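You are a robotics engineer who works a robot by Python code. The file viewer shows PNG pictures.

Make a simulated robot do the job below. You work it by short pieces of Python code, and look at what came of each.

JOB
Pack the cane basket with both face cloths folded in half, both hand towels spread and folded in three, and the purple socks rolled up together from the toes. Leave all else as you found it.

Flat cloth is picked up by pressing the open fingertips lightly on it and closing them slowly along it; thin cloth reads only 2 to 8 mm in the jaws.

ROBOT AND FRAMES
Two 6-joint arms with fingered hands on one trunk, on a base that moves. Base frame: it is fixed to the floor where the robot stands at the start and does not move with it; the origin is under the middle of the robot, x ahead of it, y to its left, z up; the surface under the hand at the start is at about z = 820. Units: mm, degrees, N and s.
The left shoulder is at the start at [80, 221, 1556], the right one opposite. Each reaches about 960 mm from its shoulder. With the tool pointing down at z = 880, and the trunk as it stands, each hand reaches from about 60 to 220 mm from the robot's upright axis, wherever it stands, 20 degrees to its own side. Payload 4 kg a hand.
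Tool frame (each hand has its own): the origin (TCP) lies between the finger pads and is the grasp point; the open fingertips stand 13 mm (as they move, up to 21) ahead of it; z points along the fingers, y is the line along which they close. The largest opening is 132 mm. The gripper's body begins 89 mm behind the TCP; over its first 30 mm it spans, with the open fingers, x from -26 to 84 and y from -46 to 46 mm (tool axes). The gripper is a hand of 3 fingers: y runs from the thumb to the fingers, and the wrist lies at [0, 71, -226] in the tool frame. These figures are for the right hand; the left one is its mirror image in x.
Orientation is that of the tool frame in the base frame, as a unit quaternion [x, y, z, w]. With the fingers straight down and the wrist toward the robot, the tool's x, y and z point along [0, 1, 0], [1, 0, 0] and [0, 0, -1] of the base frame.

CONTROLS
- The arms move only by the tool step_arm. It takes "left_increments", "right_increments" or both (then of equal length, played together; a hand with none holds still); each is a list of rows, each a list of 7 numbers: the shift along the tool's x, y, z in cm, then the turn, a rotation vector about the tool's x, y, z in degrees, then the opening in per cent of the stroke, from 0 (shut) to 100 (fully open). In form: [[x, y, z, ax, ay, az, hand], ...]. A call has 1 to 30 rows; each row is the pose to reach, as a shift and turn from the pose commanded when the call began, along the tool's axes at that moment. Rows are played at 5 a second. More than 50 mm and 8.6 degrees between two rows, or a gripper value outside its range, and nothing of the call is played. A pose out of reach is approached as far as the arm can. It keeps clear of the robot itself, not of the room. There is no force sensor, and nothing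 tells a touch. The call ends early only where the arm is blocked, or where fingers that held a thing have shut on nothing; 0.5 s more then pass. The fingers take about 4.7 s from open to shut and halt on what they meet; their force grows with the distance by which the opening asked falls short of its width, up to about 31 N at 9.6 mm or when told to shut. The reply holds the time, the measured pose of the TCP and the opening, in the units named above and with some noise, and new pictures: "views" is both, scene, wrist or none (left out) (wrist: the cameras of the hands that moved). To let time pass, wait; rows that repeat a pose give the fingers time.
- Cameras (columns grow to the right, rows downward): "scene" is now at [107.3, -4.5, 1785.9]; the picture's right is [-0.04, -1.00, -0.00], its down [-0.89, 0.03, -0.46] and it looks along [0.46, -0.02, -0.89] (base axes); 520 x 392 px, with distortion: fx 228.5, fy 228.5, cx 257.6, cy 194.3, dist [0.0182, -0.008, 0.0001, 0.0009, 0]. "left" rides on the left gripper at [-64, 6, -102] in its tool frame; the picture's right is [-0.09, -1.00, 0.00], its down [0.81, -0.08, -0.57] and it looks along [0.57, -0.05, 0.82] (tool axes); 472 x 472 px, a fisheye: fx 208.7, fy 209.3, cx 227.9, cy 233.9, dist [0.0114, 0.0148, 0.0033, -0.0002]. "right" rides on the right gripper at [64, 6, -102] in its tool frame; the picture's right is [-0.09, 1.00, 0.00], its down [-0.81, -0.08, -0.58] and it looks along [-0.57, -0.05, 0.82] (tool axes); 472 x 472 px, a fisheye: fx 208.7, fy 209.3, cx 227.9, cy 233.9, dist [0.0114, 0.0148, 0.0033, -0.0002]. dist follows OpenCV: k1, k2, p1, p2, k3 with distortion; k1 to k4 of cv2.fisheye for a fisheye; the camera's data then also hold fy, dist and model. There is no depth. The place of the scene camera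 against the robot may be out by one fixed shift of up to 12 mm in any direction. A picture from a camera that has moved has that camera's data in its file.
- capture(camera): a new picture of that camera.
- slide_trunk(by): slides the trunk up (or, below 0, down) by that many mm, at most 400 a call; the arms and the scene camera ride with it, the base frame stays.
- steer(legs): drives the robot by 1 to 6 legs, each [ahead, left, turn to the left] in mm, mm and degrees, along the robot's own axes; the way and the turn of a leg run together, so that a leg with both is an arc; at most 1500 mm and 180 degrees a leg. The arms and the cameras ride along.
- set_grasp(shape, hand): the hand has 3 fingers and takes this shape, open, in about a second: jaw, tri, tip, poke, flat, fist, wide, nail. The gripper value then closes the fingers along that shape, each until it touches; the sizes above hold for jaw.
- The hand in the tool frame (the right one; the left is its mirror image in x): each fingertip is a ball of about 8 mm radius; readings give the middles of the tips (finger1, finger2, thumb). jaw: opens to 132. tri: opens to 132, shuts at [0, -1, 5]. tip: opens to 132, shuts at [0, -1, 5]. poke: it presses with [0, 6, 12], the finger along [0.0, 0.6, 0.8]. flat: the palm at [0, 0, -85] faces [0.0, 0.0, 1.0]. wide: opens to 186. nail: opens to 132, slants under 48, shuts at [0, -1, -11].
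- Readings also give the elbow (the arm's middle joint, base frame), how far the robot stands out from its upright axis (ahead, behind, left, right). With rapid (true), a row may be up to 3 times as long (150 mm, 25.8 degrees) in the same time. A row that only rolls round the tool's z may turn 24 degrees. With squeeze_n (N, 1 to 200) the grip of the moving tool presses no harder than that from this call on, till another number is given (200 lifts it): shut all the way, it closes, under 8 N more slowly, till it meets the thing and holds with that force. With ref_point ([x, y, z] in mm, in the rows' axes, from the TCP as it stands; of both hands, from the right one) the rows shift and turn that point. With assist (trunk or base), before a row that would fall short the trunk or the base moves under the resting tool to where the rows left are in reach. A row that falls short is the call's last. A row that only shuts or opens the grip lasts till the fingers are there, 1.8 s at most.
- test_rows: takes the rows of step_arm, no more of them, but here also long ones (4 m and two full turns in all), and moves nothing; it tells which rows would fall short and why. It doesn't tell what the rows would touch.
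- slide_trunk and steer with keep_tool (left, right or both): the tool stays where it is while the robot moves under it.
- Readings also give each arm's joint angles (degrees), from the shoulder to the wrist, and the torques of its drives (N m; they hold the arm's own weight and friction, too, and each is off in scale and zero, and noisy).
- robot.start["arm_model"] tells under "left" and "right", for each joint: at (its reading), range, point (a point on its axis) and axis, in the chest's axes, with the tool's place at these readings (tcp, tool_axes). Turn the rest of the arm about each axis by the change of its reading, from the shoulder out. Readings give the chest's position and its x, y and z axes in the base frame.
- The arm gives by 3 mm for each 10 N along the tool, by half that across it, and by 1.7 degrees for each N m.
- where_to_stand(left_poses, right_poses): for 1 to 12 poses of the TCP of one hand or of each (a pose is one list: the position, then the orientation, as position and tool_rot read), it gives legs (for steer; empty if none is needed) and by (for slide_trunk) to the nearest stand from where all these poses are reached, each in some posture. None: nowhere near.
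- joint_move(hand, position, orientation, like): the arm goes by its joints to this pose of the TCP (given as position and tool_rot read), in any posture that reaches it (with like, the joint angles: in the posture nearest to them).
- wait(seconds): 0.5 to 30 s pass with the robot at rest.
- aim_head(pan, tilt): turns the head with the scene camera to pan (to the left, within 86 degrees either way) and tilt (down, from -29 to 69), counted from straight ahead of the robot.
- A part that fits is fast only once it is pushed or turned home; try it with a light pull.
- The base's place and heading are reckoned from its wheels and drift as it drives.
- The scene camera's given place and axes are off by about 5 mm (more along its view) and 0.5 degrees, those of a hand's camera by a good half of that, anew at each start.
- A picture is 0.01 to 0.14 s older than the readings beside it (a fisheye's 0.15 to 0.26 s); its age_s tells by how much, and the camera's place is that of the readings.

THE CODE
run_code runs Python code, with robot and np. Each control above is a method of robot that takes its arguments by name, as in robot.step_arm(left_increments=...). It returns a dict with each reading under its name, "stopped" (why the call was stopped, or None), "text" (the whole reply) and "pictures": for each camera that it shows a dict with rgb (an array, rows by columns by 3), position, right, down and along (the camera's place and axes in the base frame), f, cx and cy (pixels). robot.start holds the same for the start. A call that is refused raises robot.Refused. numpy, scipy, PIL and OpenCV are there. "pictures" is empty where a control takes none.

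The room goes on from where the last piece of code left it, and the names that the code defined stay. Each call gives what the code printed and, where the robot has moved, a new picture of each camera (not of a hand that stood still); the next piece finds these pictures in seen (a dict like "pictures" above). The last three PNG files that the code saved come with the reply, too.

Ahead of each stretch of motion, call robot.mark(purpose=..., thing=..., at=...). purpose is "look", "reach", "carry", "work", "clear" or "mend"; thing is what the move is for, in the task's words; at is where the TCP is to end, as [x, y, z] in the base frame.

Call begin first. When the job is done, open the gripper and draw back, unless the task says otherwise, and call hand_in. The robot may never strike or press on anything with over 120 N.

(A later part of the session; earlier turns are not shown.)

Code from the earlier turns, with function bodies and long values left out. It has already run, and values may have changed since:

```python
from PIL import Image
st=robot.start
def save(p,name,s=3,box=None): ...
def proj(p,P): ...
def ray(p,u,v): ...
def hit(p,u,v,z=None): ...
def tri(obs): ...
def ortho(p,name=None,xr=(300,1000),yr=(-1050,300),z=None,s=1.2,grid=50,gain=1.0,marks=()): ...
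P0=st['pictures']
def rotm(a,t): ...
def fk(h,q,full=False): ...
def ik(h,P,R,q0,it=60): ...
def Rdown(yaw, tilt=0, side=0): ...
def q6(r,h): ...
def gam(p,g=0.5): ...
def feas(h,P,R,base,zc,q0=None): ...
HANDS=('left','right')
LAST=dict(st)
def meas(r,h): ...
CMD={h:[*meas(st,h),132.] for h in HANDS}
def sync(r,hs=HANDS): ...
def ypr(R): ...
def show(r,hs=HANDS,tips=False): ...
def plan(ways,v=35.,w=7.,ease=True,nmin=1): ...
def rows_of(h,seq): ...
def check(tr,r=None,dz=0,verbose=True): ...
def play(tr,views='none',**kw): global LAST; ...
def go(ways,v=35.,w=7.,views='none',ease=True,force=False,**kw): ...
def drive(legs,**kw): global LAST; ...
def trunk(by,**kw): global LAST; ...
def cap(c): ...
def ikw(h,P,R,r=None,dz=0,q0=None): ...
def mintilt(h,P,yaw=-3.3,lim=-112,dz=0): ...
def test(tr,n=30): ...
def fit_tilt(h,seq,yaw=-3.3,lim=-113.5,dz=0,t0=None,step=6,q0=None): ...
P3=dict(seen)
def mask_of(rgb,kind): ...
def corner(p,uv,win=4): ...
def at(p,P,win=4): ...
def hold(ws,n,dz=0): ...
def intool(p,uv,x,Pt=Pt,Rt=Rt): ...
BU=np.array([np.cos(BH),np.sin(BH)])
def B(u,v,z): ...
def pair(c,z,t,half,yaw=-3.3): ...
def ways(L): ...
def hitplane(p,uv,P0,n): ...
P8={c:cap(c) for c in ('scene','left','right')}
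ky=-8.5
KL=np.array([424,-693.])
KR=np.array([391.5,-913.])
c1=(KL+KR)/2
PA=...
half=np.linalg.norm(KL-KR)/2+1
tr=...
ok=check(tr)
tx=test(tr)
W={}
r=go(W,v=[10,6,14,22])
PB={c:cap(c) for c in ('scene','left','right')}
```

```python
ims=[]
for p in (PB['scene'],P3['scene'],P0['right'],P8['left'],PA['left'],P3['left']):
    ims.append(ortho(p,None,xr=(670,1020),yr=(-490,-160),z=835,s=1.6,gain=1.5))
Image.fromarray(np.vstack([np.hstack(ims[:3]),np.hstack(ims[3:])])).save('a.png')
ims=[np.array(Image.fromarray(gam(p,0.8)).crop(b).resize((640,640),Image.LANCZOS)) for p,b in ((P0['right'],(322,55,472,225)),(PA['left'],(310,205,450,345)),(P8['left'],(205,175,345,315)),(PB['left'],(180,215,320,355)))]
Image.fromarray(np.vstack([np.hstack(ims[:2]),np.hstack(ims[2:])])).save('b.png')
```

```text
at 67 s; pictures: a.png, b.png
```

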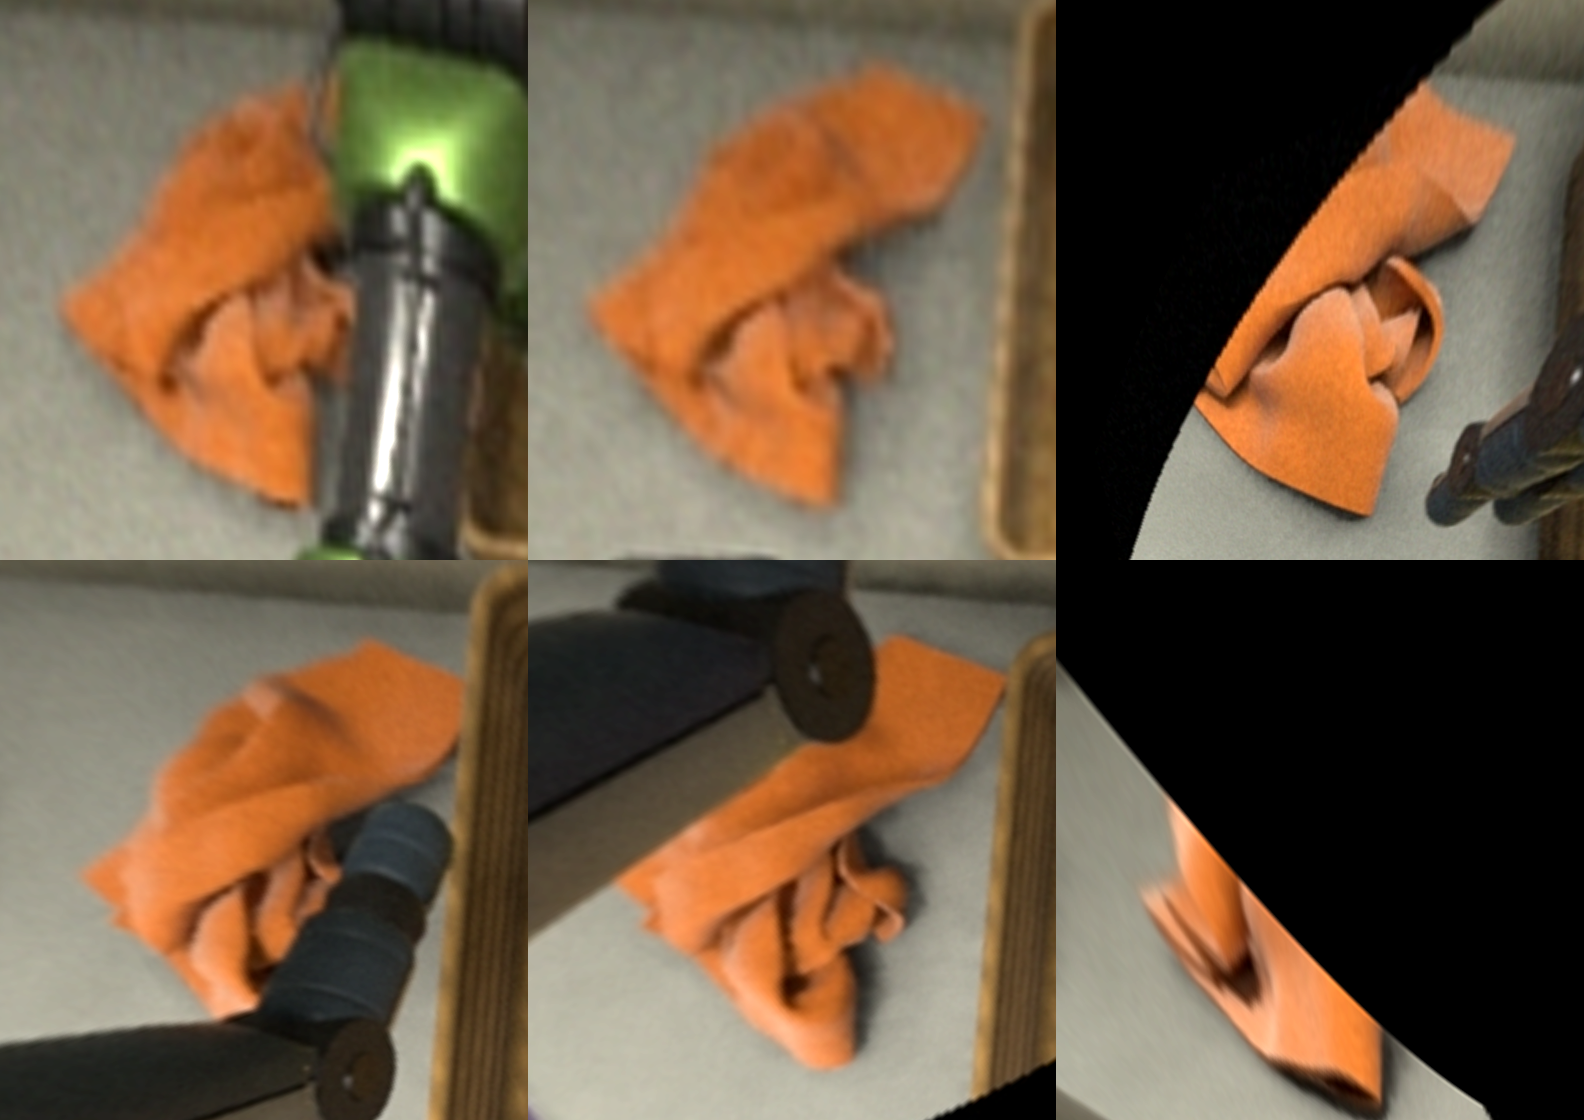

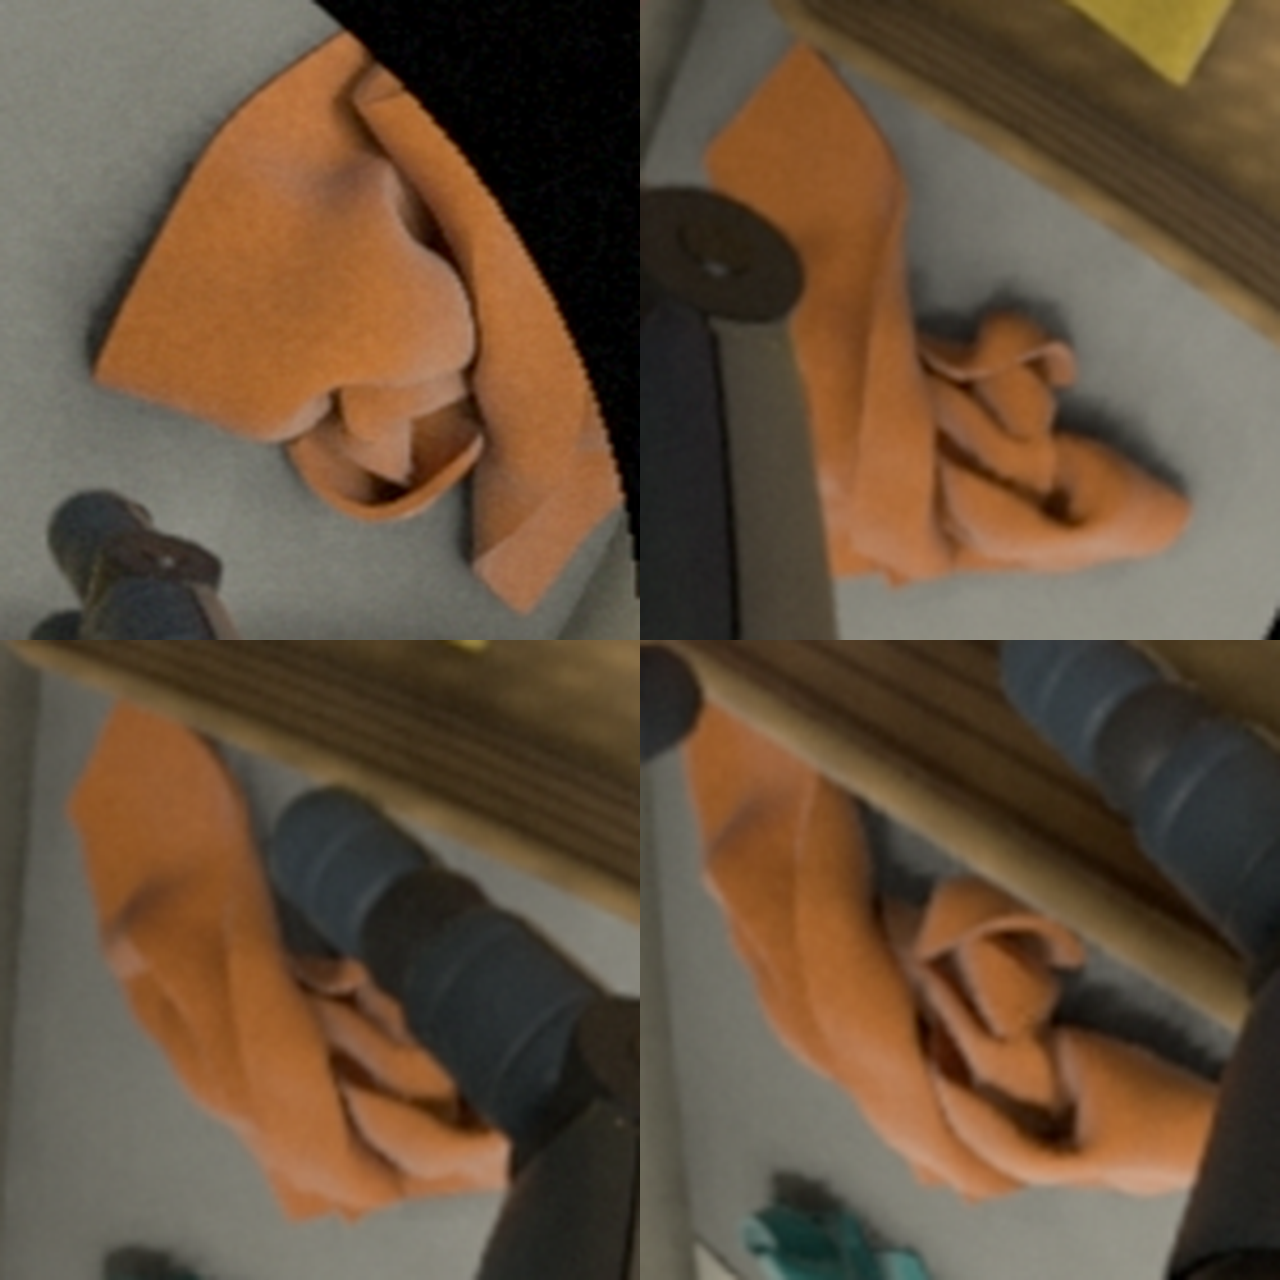

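```python
QN={'right':np.array([0,10,70,-45,-80,70.]),'left':np.array([0,10,70,45,-80,-70.])}
for h,yw in (('right',-90),('left',90)):
    q=q6(st,h)
    for yaw in np.linspace(0,yw,8): q,e=ik(h,np.array([450,-180 if h=='right' else 180,900-1500]),Rdown(yaw),q)
    QN[h]=q;print(h,q.round(),e)
for zc in (1415,1470):
  for z in (835,960):
    print('chest',zc,'z',z)
    for y in (-330,-130,20):
        s=''
        for x in (220,300,400,500,600,680,740):
            ok=[yaw for yaw in range(-45,-181,-15) if (lambda qe: qe[1]<1 and abs(qe[0][4])<113 and abs(qe[0][5])<169)(ik('right',np.array([x,y,z-zc]),Rdown(yaw),QN['right']))]
            s+=' %d:%s'%(x,'%d..%d'%(ok[0],ok[-1]) if ok else '-')
        print('   y',y,s)
ortho(PB['scene'],'a.png',xr=(280,760),yr=(-280,220),z=824,s=2.2,gain=1.3)
```

```text
right [  5.  -1.  97.  40. -98.  91.] 0.022142144112312728
left [  4.  -1.  97.  40. -98.  91.] 0.02211099252831245
chest 1415 z 835
   y -330  220:-120..-180 300:-120..-180 400:-105..-180 500:-90..-180 600:-60..-180 680:-105..-180 740:-150..-180
   y -130  220:-60..-135 300:-60..-150 400:-75..-150 500:-60..-150 600:-45..-150 680:-75..-150 740:-135..-165
   y 20  220:-45..-105 300:-45..-120 400:-45..-135 500:-45..-135 600:-45..-135 680:-90..-150 740:-
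chest 1415 z 960
   y -330  220:-150..-150 300:-135..-180 400:-135..-180 500:-120..-180 600:-105..-180 680:-90..-180 740:-105..-180
   y -130  220:- 300:-90..-135 400:-90..-150 500:-90..-150 600:-90..-150 680:-60..-150 740:-75..-150
   y 20  220:-60..-105 300:-60..-120 400:-75..-120 500:-75..-135 600:-60..-135 680:-45..-135 740:-105..-150
chest 1470 z 835
   y -330  220:-105..-180 300:-105..-180 400:-90..-180 500:-75..-180 600:-60..-180 680:-135..-180 740:-
   y -130  220:-45..-135 300:-45..-150 400:-60..-150 500:-45..-150 600:-45..-150 680:-105..-165 740:-
   y 20  220:-45..-105 300:-45..-120 400:-45..-135 500:-45..-135 600:-60..-135 680:-135..-150 740:-
chest 1470 z 960
   y -330  220:-135..-180 300:-135..-180 400:-120..-180 500:-105..-180 600:-90..-180 680:-60..-180 740:-120..-180
   y -130  220:-75..-135 300:-75..-150 400:-90..-150 500:-75..-150 600:-75..-150 680:-45..-150 740:-105..-150
   y 20  220:-45..-105 300:-60..-120 400:-60..-120 500:-60..-135 600:-45..-135 680:-75..-135 740:-120..-150
at 67 s; pictures: a.png
```

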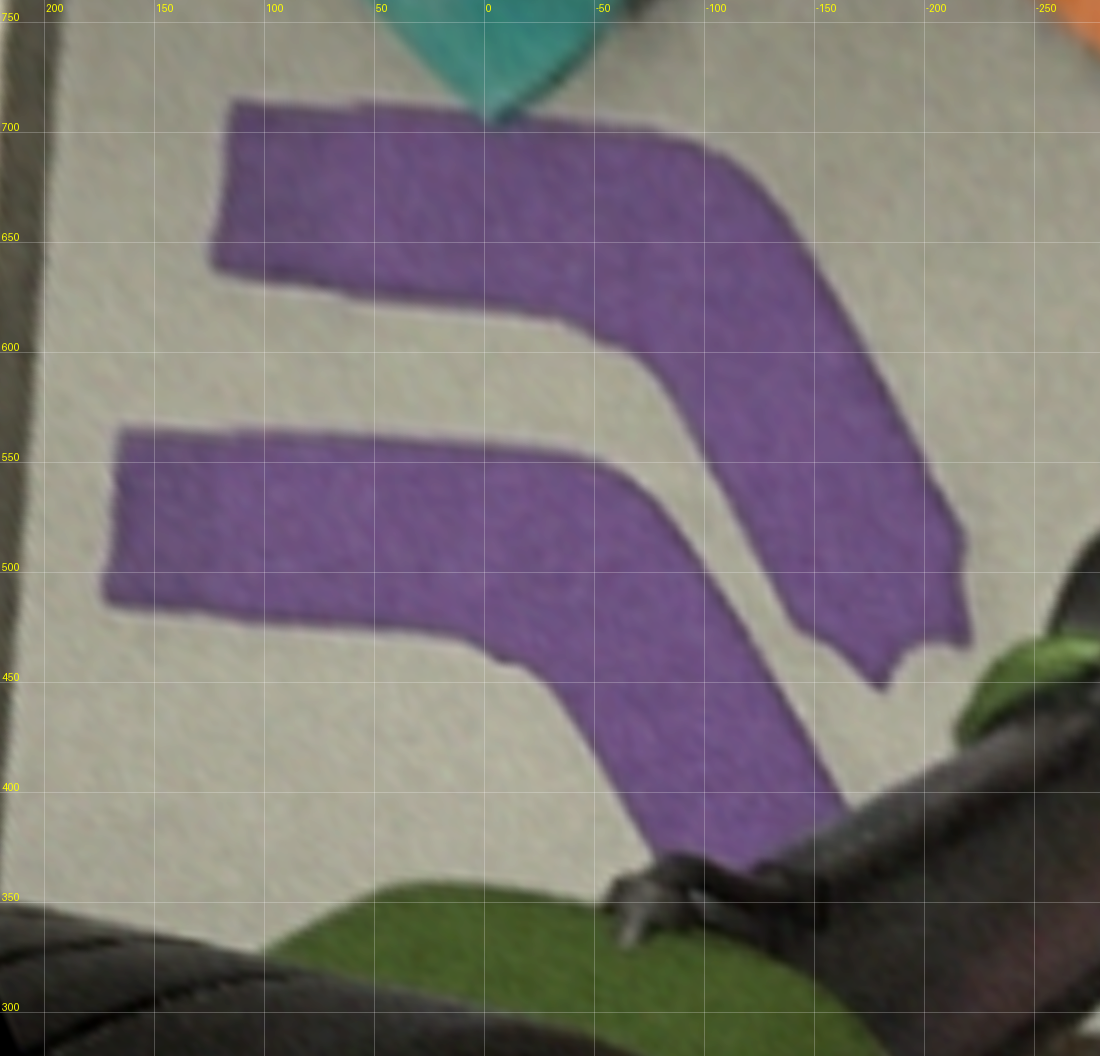

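```python
def rob2w(x,y,z,r=None):
    r=LAST if r is None else r
    bx,by,bh=r['robot x, y, heading'];bh=np.degrees(np.arctan2(r['chest axes'][0][1],r['chest axes'][0][0]))
    return np.array([bx,by,0])+rotm([0,0,1],np.radians(bh))@[x,y,z]
def Rw(yaw,fwd=0,left=0):
    # vertical hand with heading yaw, then fingers leaned forward (+x) / to the left (+y), base axes
    return rotm([0,1,0],np.radians(-fwd))@rotm([1,0,0],np.radians(left))@Rdown(yaw)
print(Rw(0,30)[:,2],Rw(0,0,30)[:,2])
tr=plan({'left':[(rob2w(660,105,965),Rw(45,28),36),(rob2w(600,120,955),Rw(92,8),36)],
         'right':[(rob2w(600,-130,970),Rw(-60,28),36),(rob2w(440,-150,945),Rw(-135,3),36)]},w=8)
ok=check(tr);tx=test(tr);print(tx)
if ok and 'every row' in tx:
    robot.mark(purpose='reach',thing='purple socks',at=[670,78,870])
    r=play(tr);show(r)
    r=drive([[-28,585,0]]);show(r)
    PC={c:cap(c) for c in ('scene','left','right')}
    ortho(PC['left'],'a.png',xr=(280,1000),yr=(-280,220),z=824,s=1.6,gain=1.3);ortho(PC['right'],'b.png',xr=(280,1000),yr=(-480,220),z=824,s=1.6,gain=1.3)
```

```text
[ 0.5        0.        -0.8660254] [ 0.         0.5       -0.8660254]
left rows 19 maxerr 0 at 17 qmin [-11, 19, 82, 1, -110, 11] qmax [-4, 26, 95, 39, -97, 107] maxdq 7.0
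right rows 19 maxerr 0 at 18 qmin [-12, -8, 84, 2, -112, 18] qmax [-3, 25, 127, 37, -85, 141] maxdq 8.0
every row is in reach
left fingertips at the last pose, as now bent (base frame): [[674.0, -491.0, 952.0], [650.0, -492.0, 948.0], [664.0, -549.0, 951.0]]
right fingertips at the last pose, as now bent (base frame): [[478.0, -814.0, 940.0], [461.0, -797.0, 939.0], [510.0, -765.0, 942.0]]
t 71.8 stopped None base [59.0, -610.4, -2.7] chest z 1414.9
  left [ 662.4 -520.2  955.1] d [-1.8  0.3  0.1] (np.float64(91.9), [0.14, 0.0, -0.99]) w 36.3 q [-4, 18, 97, 39, -98, 107] 
  right [ 489.2 -785.8  946. ] d [-1.8 -3.6  1. ] (np.float64(-134.7), [0.05, -0.0, -1.0]) w 36.4 q [-3, -9, 128, 27, -86, 140] 
t 75.4 stopped None base [66.9, -22.5, -3.4] chest z 1414.9
  left [670.5  65.6 955.2] d [0. 0. 0.] (np.float64(91.3), [0.14, 0.0, -0.99]) w 36.3 q [-4, 18, 97, 39, -98, 107] 
  right [ 494.4 -198.   945.3] d [0. 0. 0.] (np.float64(-135.3), [0.05, -0.0, -1.0]) w 36.4 q [-3, -9, 127, 27, -86, 140]
at 75 s; pictures: scene, right, left, a.png, b.png
```

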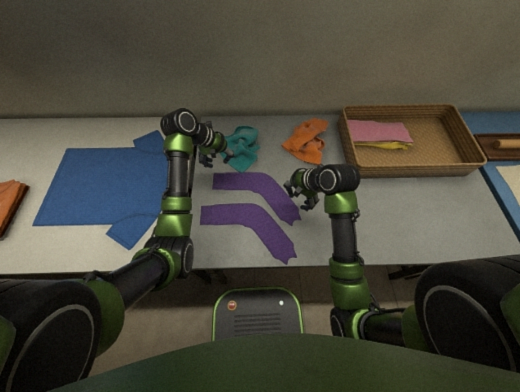

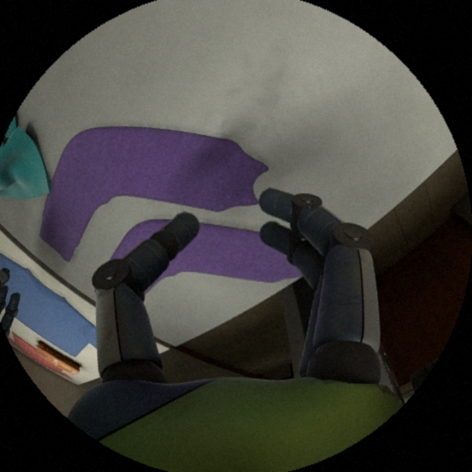

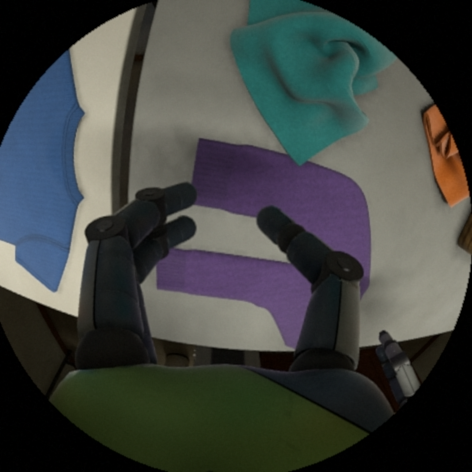

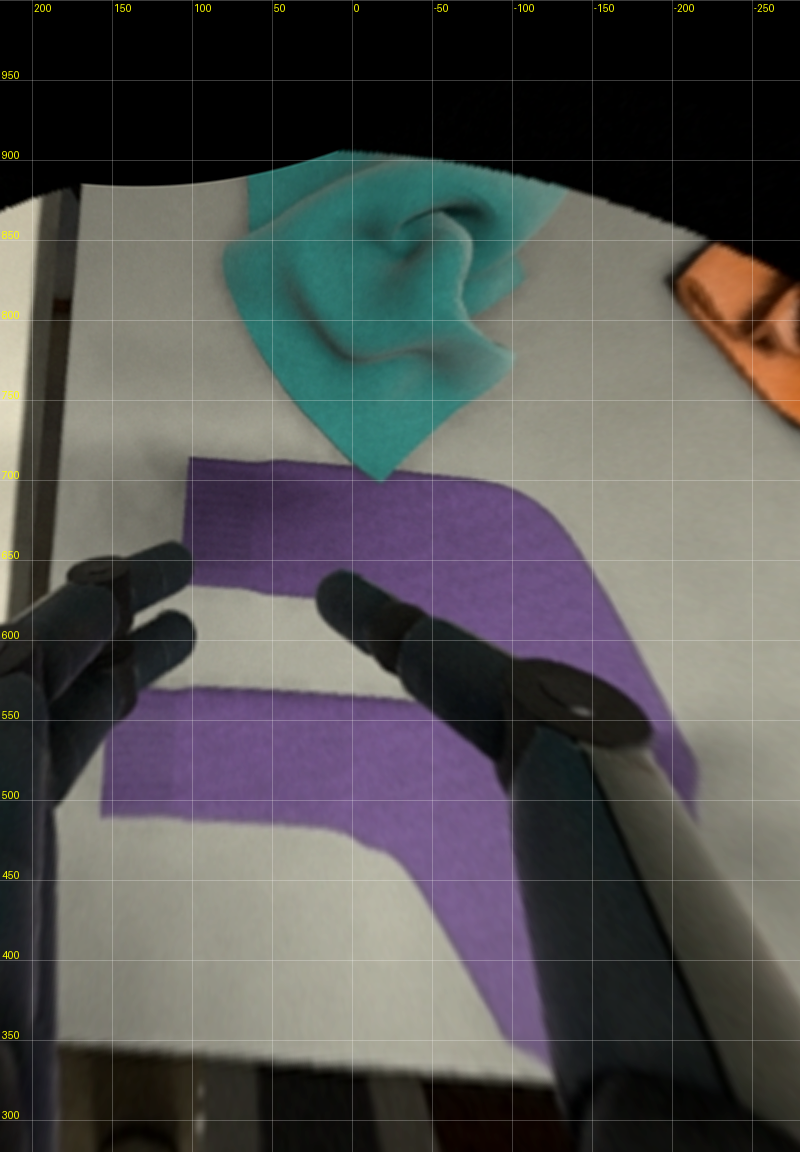

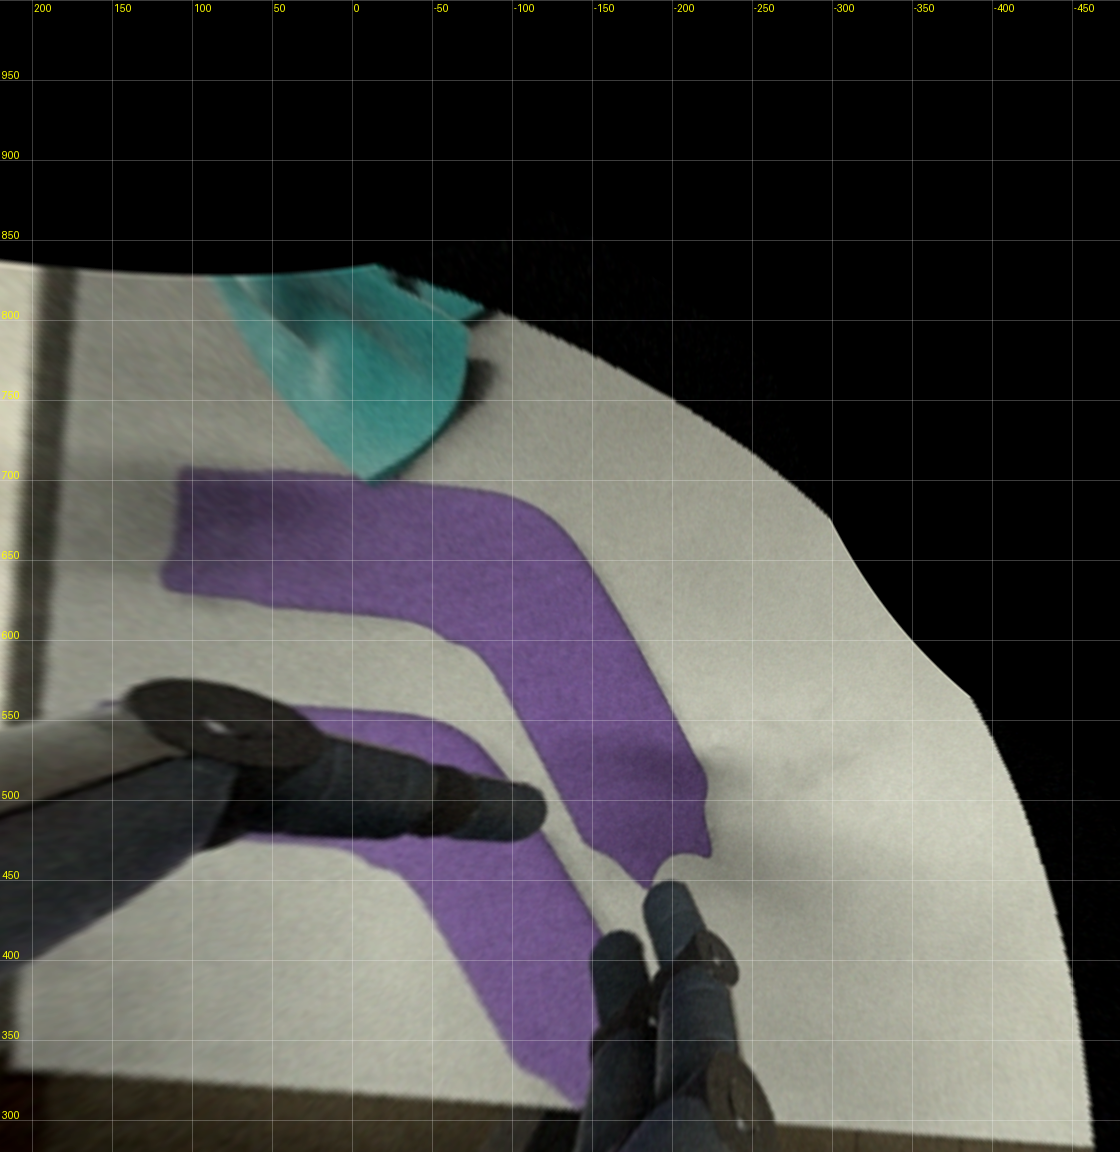

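```python
def U(deg): return np.array([np.cos(np.radians(deg)),np.sin(np.radians(deg)),0.])
SL=np.array([670,67,0.]);SR=np.array([499,-185,0.]);yl,yr=88,-141
Z=lambda z:np.array([0,0,z])
robot.mark(purpose='reach',thing='purple socks',at=[670,67,835])
r=go({'left':[(SL+Z(870),Rdown(yl)),(SL+Z(843),Rdown(yl)),(SL+Z(834.5),Rdown(yl))],'right':[(SR+Z(870),Rdown(yr)),(SR+Z(843),Rdown(yr)),(SR+Z(834.5),Rdown(yr))]},v=[25,14,4]);show(r)
def close_shift(sh,n=9,w=0,dz=0):
    return {h:[(CMD[h][0]+(np.array(s)+Z(dz))*(i+1)/n,CMD[h][1],CMD[h][2]+(w-CMD[h][2])*(i+1)/n) for i in range(n)] for h,s in sh.items()}
PD={c:cap(c) for c in HANDS}
save(np.hstack([gam(PD['left'],0.7),gam(PD['right'],0.7)]),'c.png',1.6)
```

```text
t 77.8 stopped None base [66.9, -22.3, -3.4] chest z 1415.1
  left [670.   68.4 836. ] d [0.  1.4 1.5] (np.float64(87.9), [-0.0, 0.0, -1.0]) w 36.1 q [-3, 22, 72, 40, -90, 96] 
  right [ 498.7 -183.8  836.1] d [-0.3  1.2  1.6] (np.float64(-140.8), [0.0, -0.0, -1.0]) w 36.5 q [-6, -11, 111, 24, -68, 141]
at 78 s; pictures: scene, right, left, c.png
```

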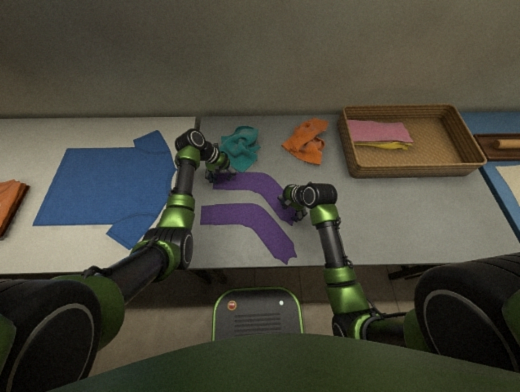

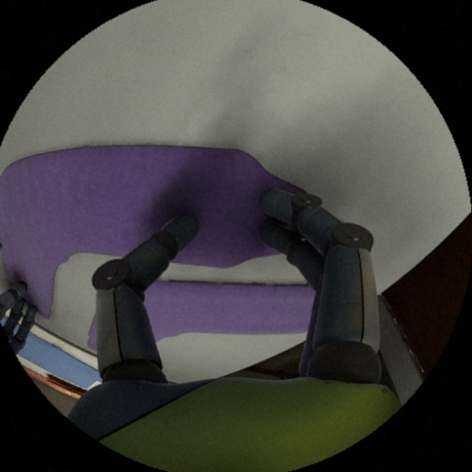

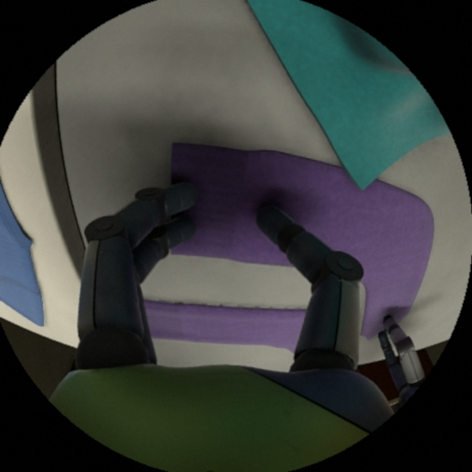

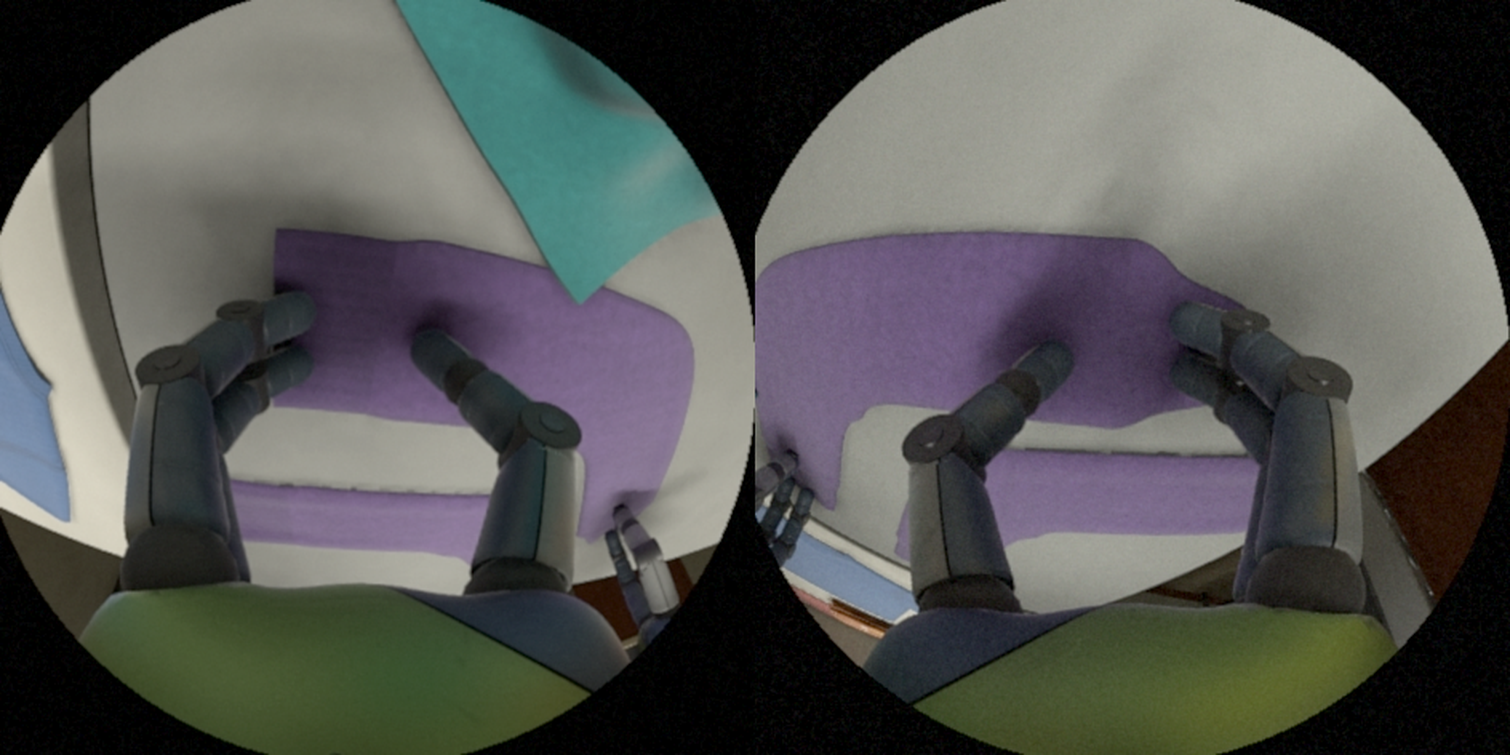

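```python
r=play(close_shift({'left':-17*U(yl),'right':-17*U(yr)},n=9,dz=-0.7));show(r,tips=True)
PE={c:cap(c) for c in ('scene','left','right')}
save(np.hstack([gam(PE['left'],0.7),gam(PE['right'],0.7)]),'c.png',1.6)
ortho(PE['scene'],'a.png',xr=(280,760),yr=(-280,220),z=823,s=2,gain=1.3)
```

```text
t 80.4 stopped None base [66.9, -22.3, -3.4] chest z 1415.0
  left [668.7  51.2 834.1] d [-0.7  1.2  0.3] (np.float64(87.9), [-0.0, 0.0, -1.0]) w 8.8 q [-5, 22, 72, 40, -88, 97] [[-12.6, 7.5, 2.7], [11.8, 6.8, 2.5], [0.1, -2.6, -1.4]]
  right [ 511.8 -172.9  833.8] d [-0.4  1.4  0. ] (np.float64(-140.8), [-0.0, -0.0, -1.0]) w 5.7 q [-8, -9, 109, 23, -67, 143] [[12.2, 2.3, 1.2], [-11.9, 5.7, 3.4], [-0.4, -2.0, -1.0]]
at 80 s; pictures: scene, right, left, c.png, a.png
```

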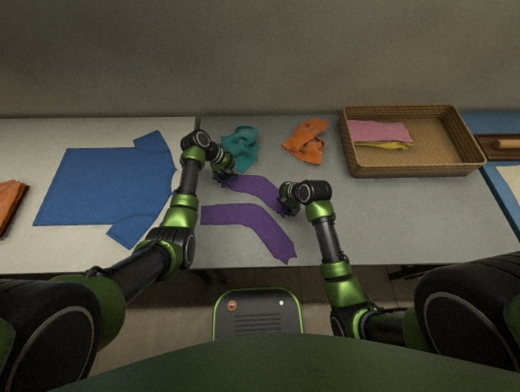

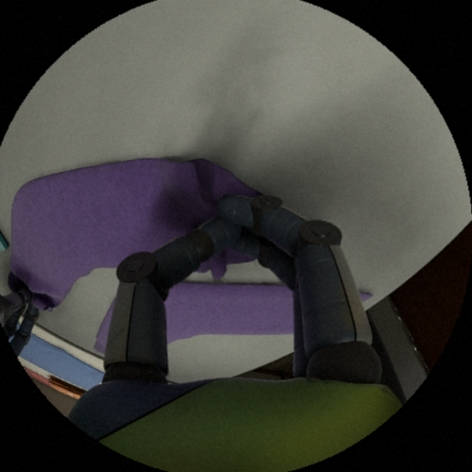

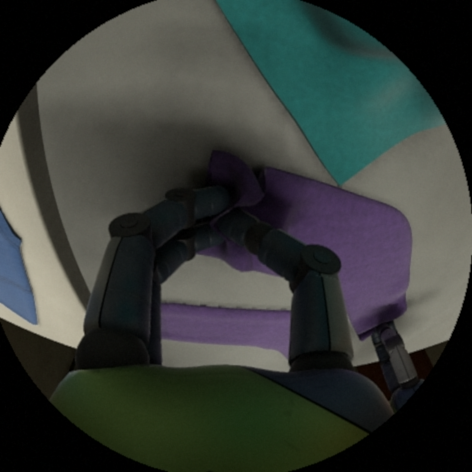

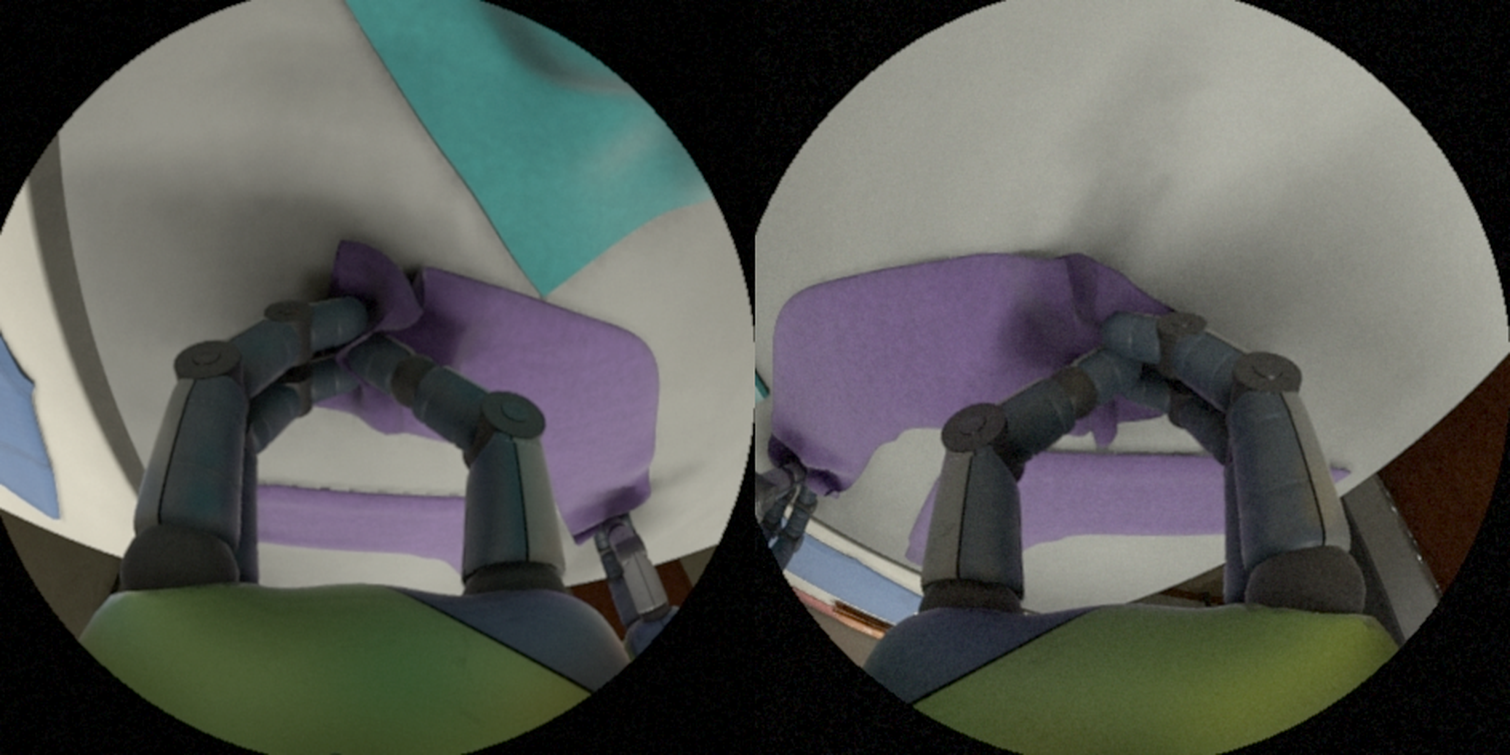

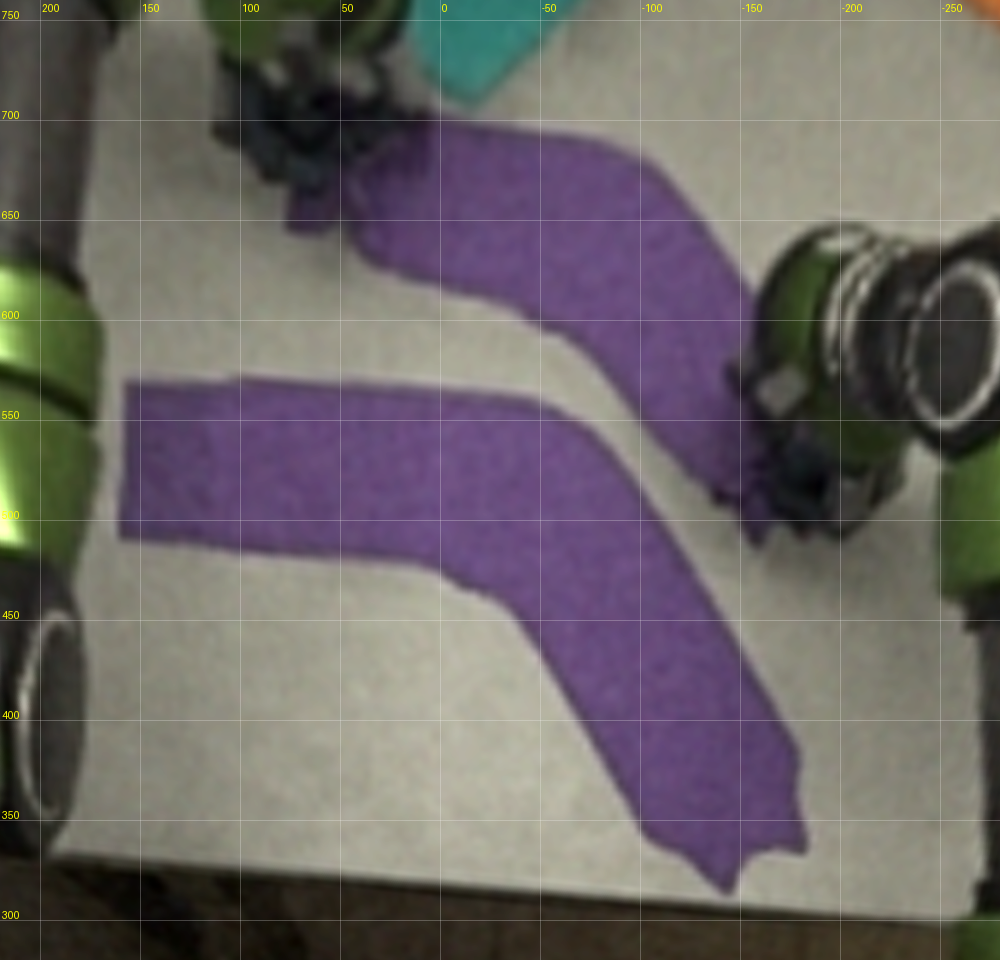

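```python
TL=np.array([520,93,835.]);TR=np.array([378.5,-127,835.])
cc=(TL-TR)/np.linalg.norm(TL-TR);nn=np.array([cc[1],-cc[0],0])
W={}
for h,T,y0,y1,f in (('left',TL,yl,90,8),('right',TR,yr,-135,0)):
    P=CMD[h][0]
    W[h]=[(P+Z(55)-8*nn,Rw(y0,f/2)),((P+T+105*nn)/2+Z(118),Rw(y1,f)),(T+100*nn+Z(112),Rw(y1,f)),(T+78*nn+Z(86),Rw(y1,f)),(T+44*nn+Z(53),Rw(y1,f/2)),(T+14*nn+Z(22),Rw(y1)),(T+Z(5),Rw(y1))]
tr=plan(W,v=[16,22,20,14,12,11,8])
ok=check(tr);tx=test(tr);print(tx)
if ok and 'every row' in tx:
    robot.mark(purpose='carry',thing='purple socks',at=[520,93,840])
    r=play(tr);show(r)
    PE={c:cap(c) for c in ('scene','left','right')}
    save(np.hstack([gam(PE['left'],0.7),gam(PE['right'],0.7)]),'c.png',1.6)
    ortho(PE['scene'],'a.png',xr=(280,760),yr=(-280,220),z=823,s=2,gain=1.3)
```

```text
left rows 23 maxerr 0 at 10 qmin [-8, -2, 72, 38, -97, 97] qmax [-2, 22, 107, 40, -88, 110] maxdq 6.0
right rows 23 maxerr 0 at 12 qmin [-22, -27, 109, 19, -89, 143] qmax [-6, -6, 130, 26, -61, 149] maxdq 5.0
every row is in reach
left fingertips at the last pose, as now bent (base frame): [[532.0, 101.0, 837.0], [508.0, 101.0, 838.0], [520.0, 91.0, 841.0]]
right fingertips at the last pose, as now bent (base frame): [[386.0, -136.0, 839.0], [366.0, -121.0, 837.0], [380.0, -125.0, 841.0]]
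t 85.8 stopped None base [66.9, -22.3, -3.4] chest z 1414.9
  left [519.6  94.2 840.5] d [-0.4  1.2  0.5] (np.float64(90.0), [-0.0, 0.0, -1.0]) w 7.9 q [-2, -3, 104, 40, -95, 101] 
  right [ 378.3 -125.7  840.5] d [-0.2  1.3  0.5] (np.float64(-135.0), [0.0, -0.0, -1.0]) w 5.5 q [-23, -27, 124, 18, -61, 150]
at 86 s; pictures: scene, right, left, c.png, a.png
```

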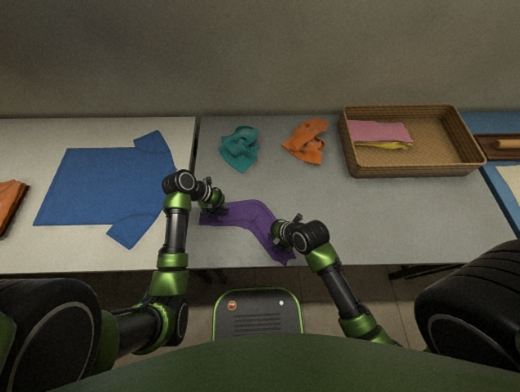

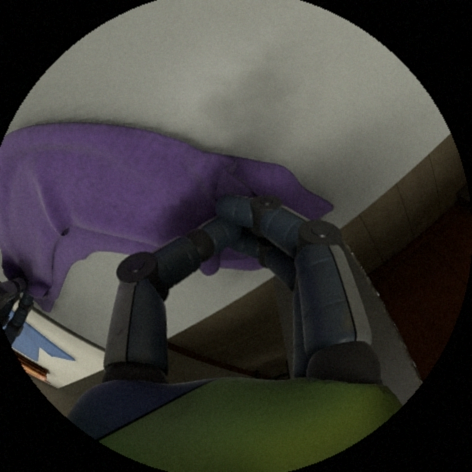

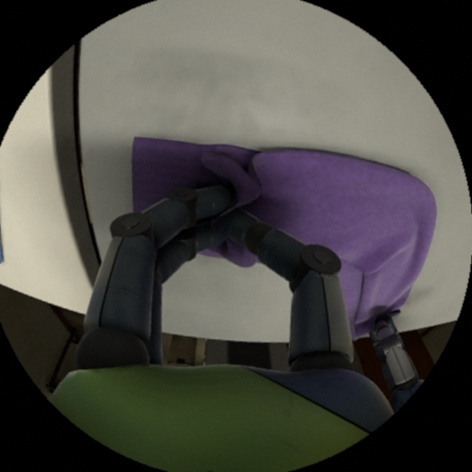

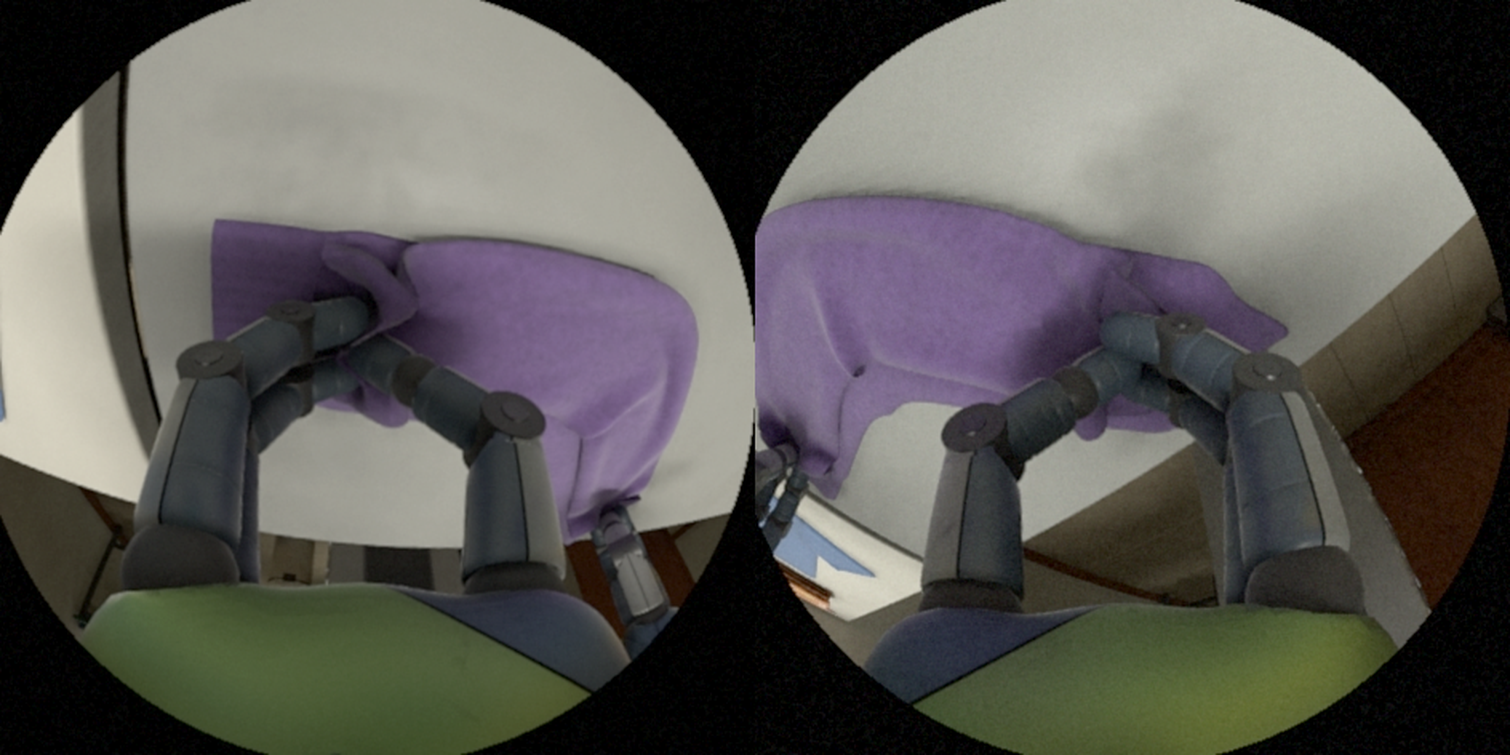

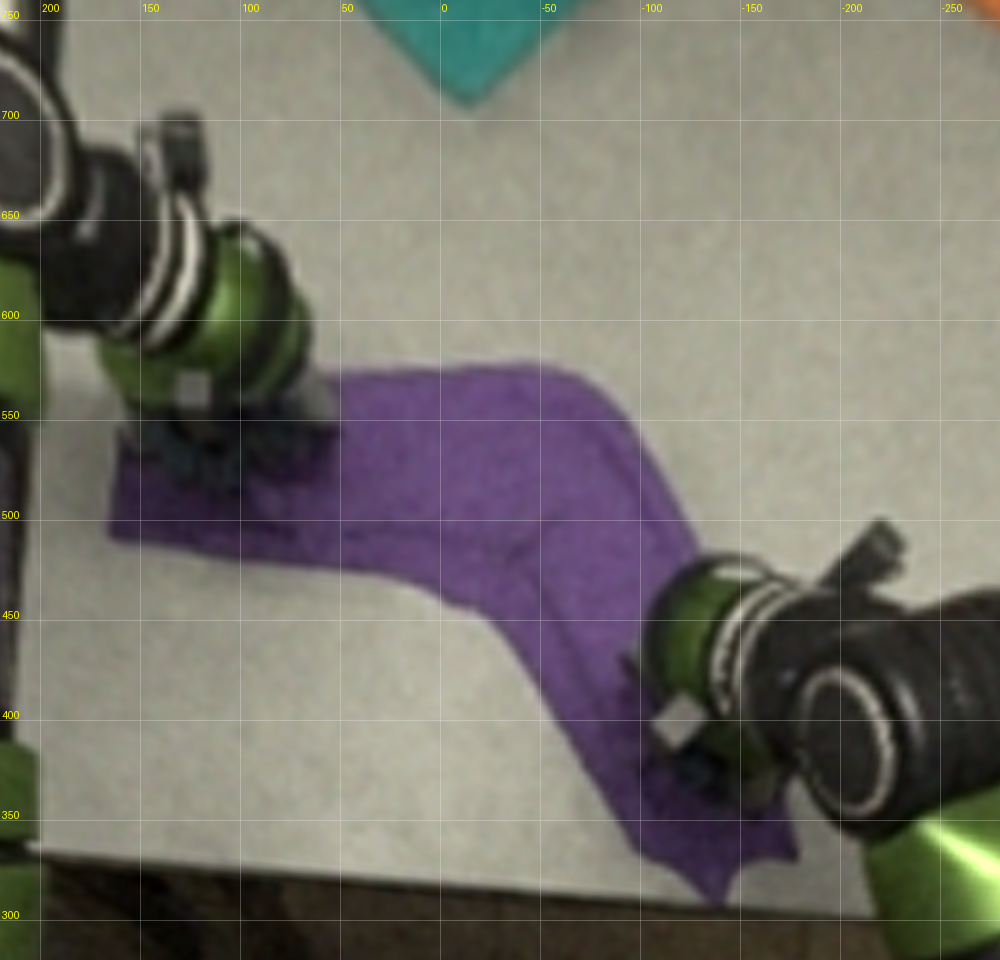

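```python
robot.mark(purpose='clear',thing='purple socks',at=[520,125,900])
W={}
for h,d,sg in (('left',U(90),1),('right',U(-143),-1)):
    P,R,_=CMD[h];P1_=P+sg*6*cc-2*nn
    W[h]=[(P1_+Z(1),R,0),(P1_+3*d+Z(-1.5),R,12),(P1_+22*d+Z(-1.5),R,50),(P1_+22*d+Z(18),R,50),(P1_+22*d+Z(60),R@rotm([0,1,0],np.radians(4 if h=='left' else 0)),50)]
tr=plan(W,v=[5,4,4,10,20]);ok=check(tr)
if ok:
    r=play(tr);show(r)
    PE={c:cap(c) for c in ('scene','left','right')}
    ortho(PE['left'],'a.png',xr=(280,640),yr=(-250,220),z=826,s=2,gain=1.5);ortho(PE['right'],'b.png',xr=(280,640),yr=(-250,220),z=826,s=2,gain=1.5)
```

```text
left rows 16 maxerr 0 at 12 qmin [-1, -2, 103, 40, -108, 98] qmax [3, 2, 109, 42, -95, 107] maxdq 3.0
right rows 16 maxerr 0 at 12 qmin [-21, -31, 124, 20, -70, 145] qmax [-19, -27, 135, 22, -60, 149] maxdq 3.0
t 89.6 stopped None base [66.9, -22.3, -3.4] chest z 1414.9
  left [520.9 122.  900.1] d [-0.7  0.9  0.1] (np.float64(90.0), [-0.07, 0.0, -1.0]) w 50.6 q [3, 1, 110, 43, -108, 107] 
  right [ 356.4 -142.9  900.6] d [0.4 1.3 0.6] (np.float64(-135.0), [0.0, 0.0, -1.0]) w 50.1 q [-20, -31, 136, 19, -70, 151]
at 90 s; pictures: scene, right, left, a.png, b.png
```

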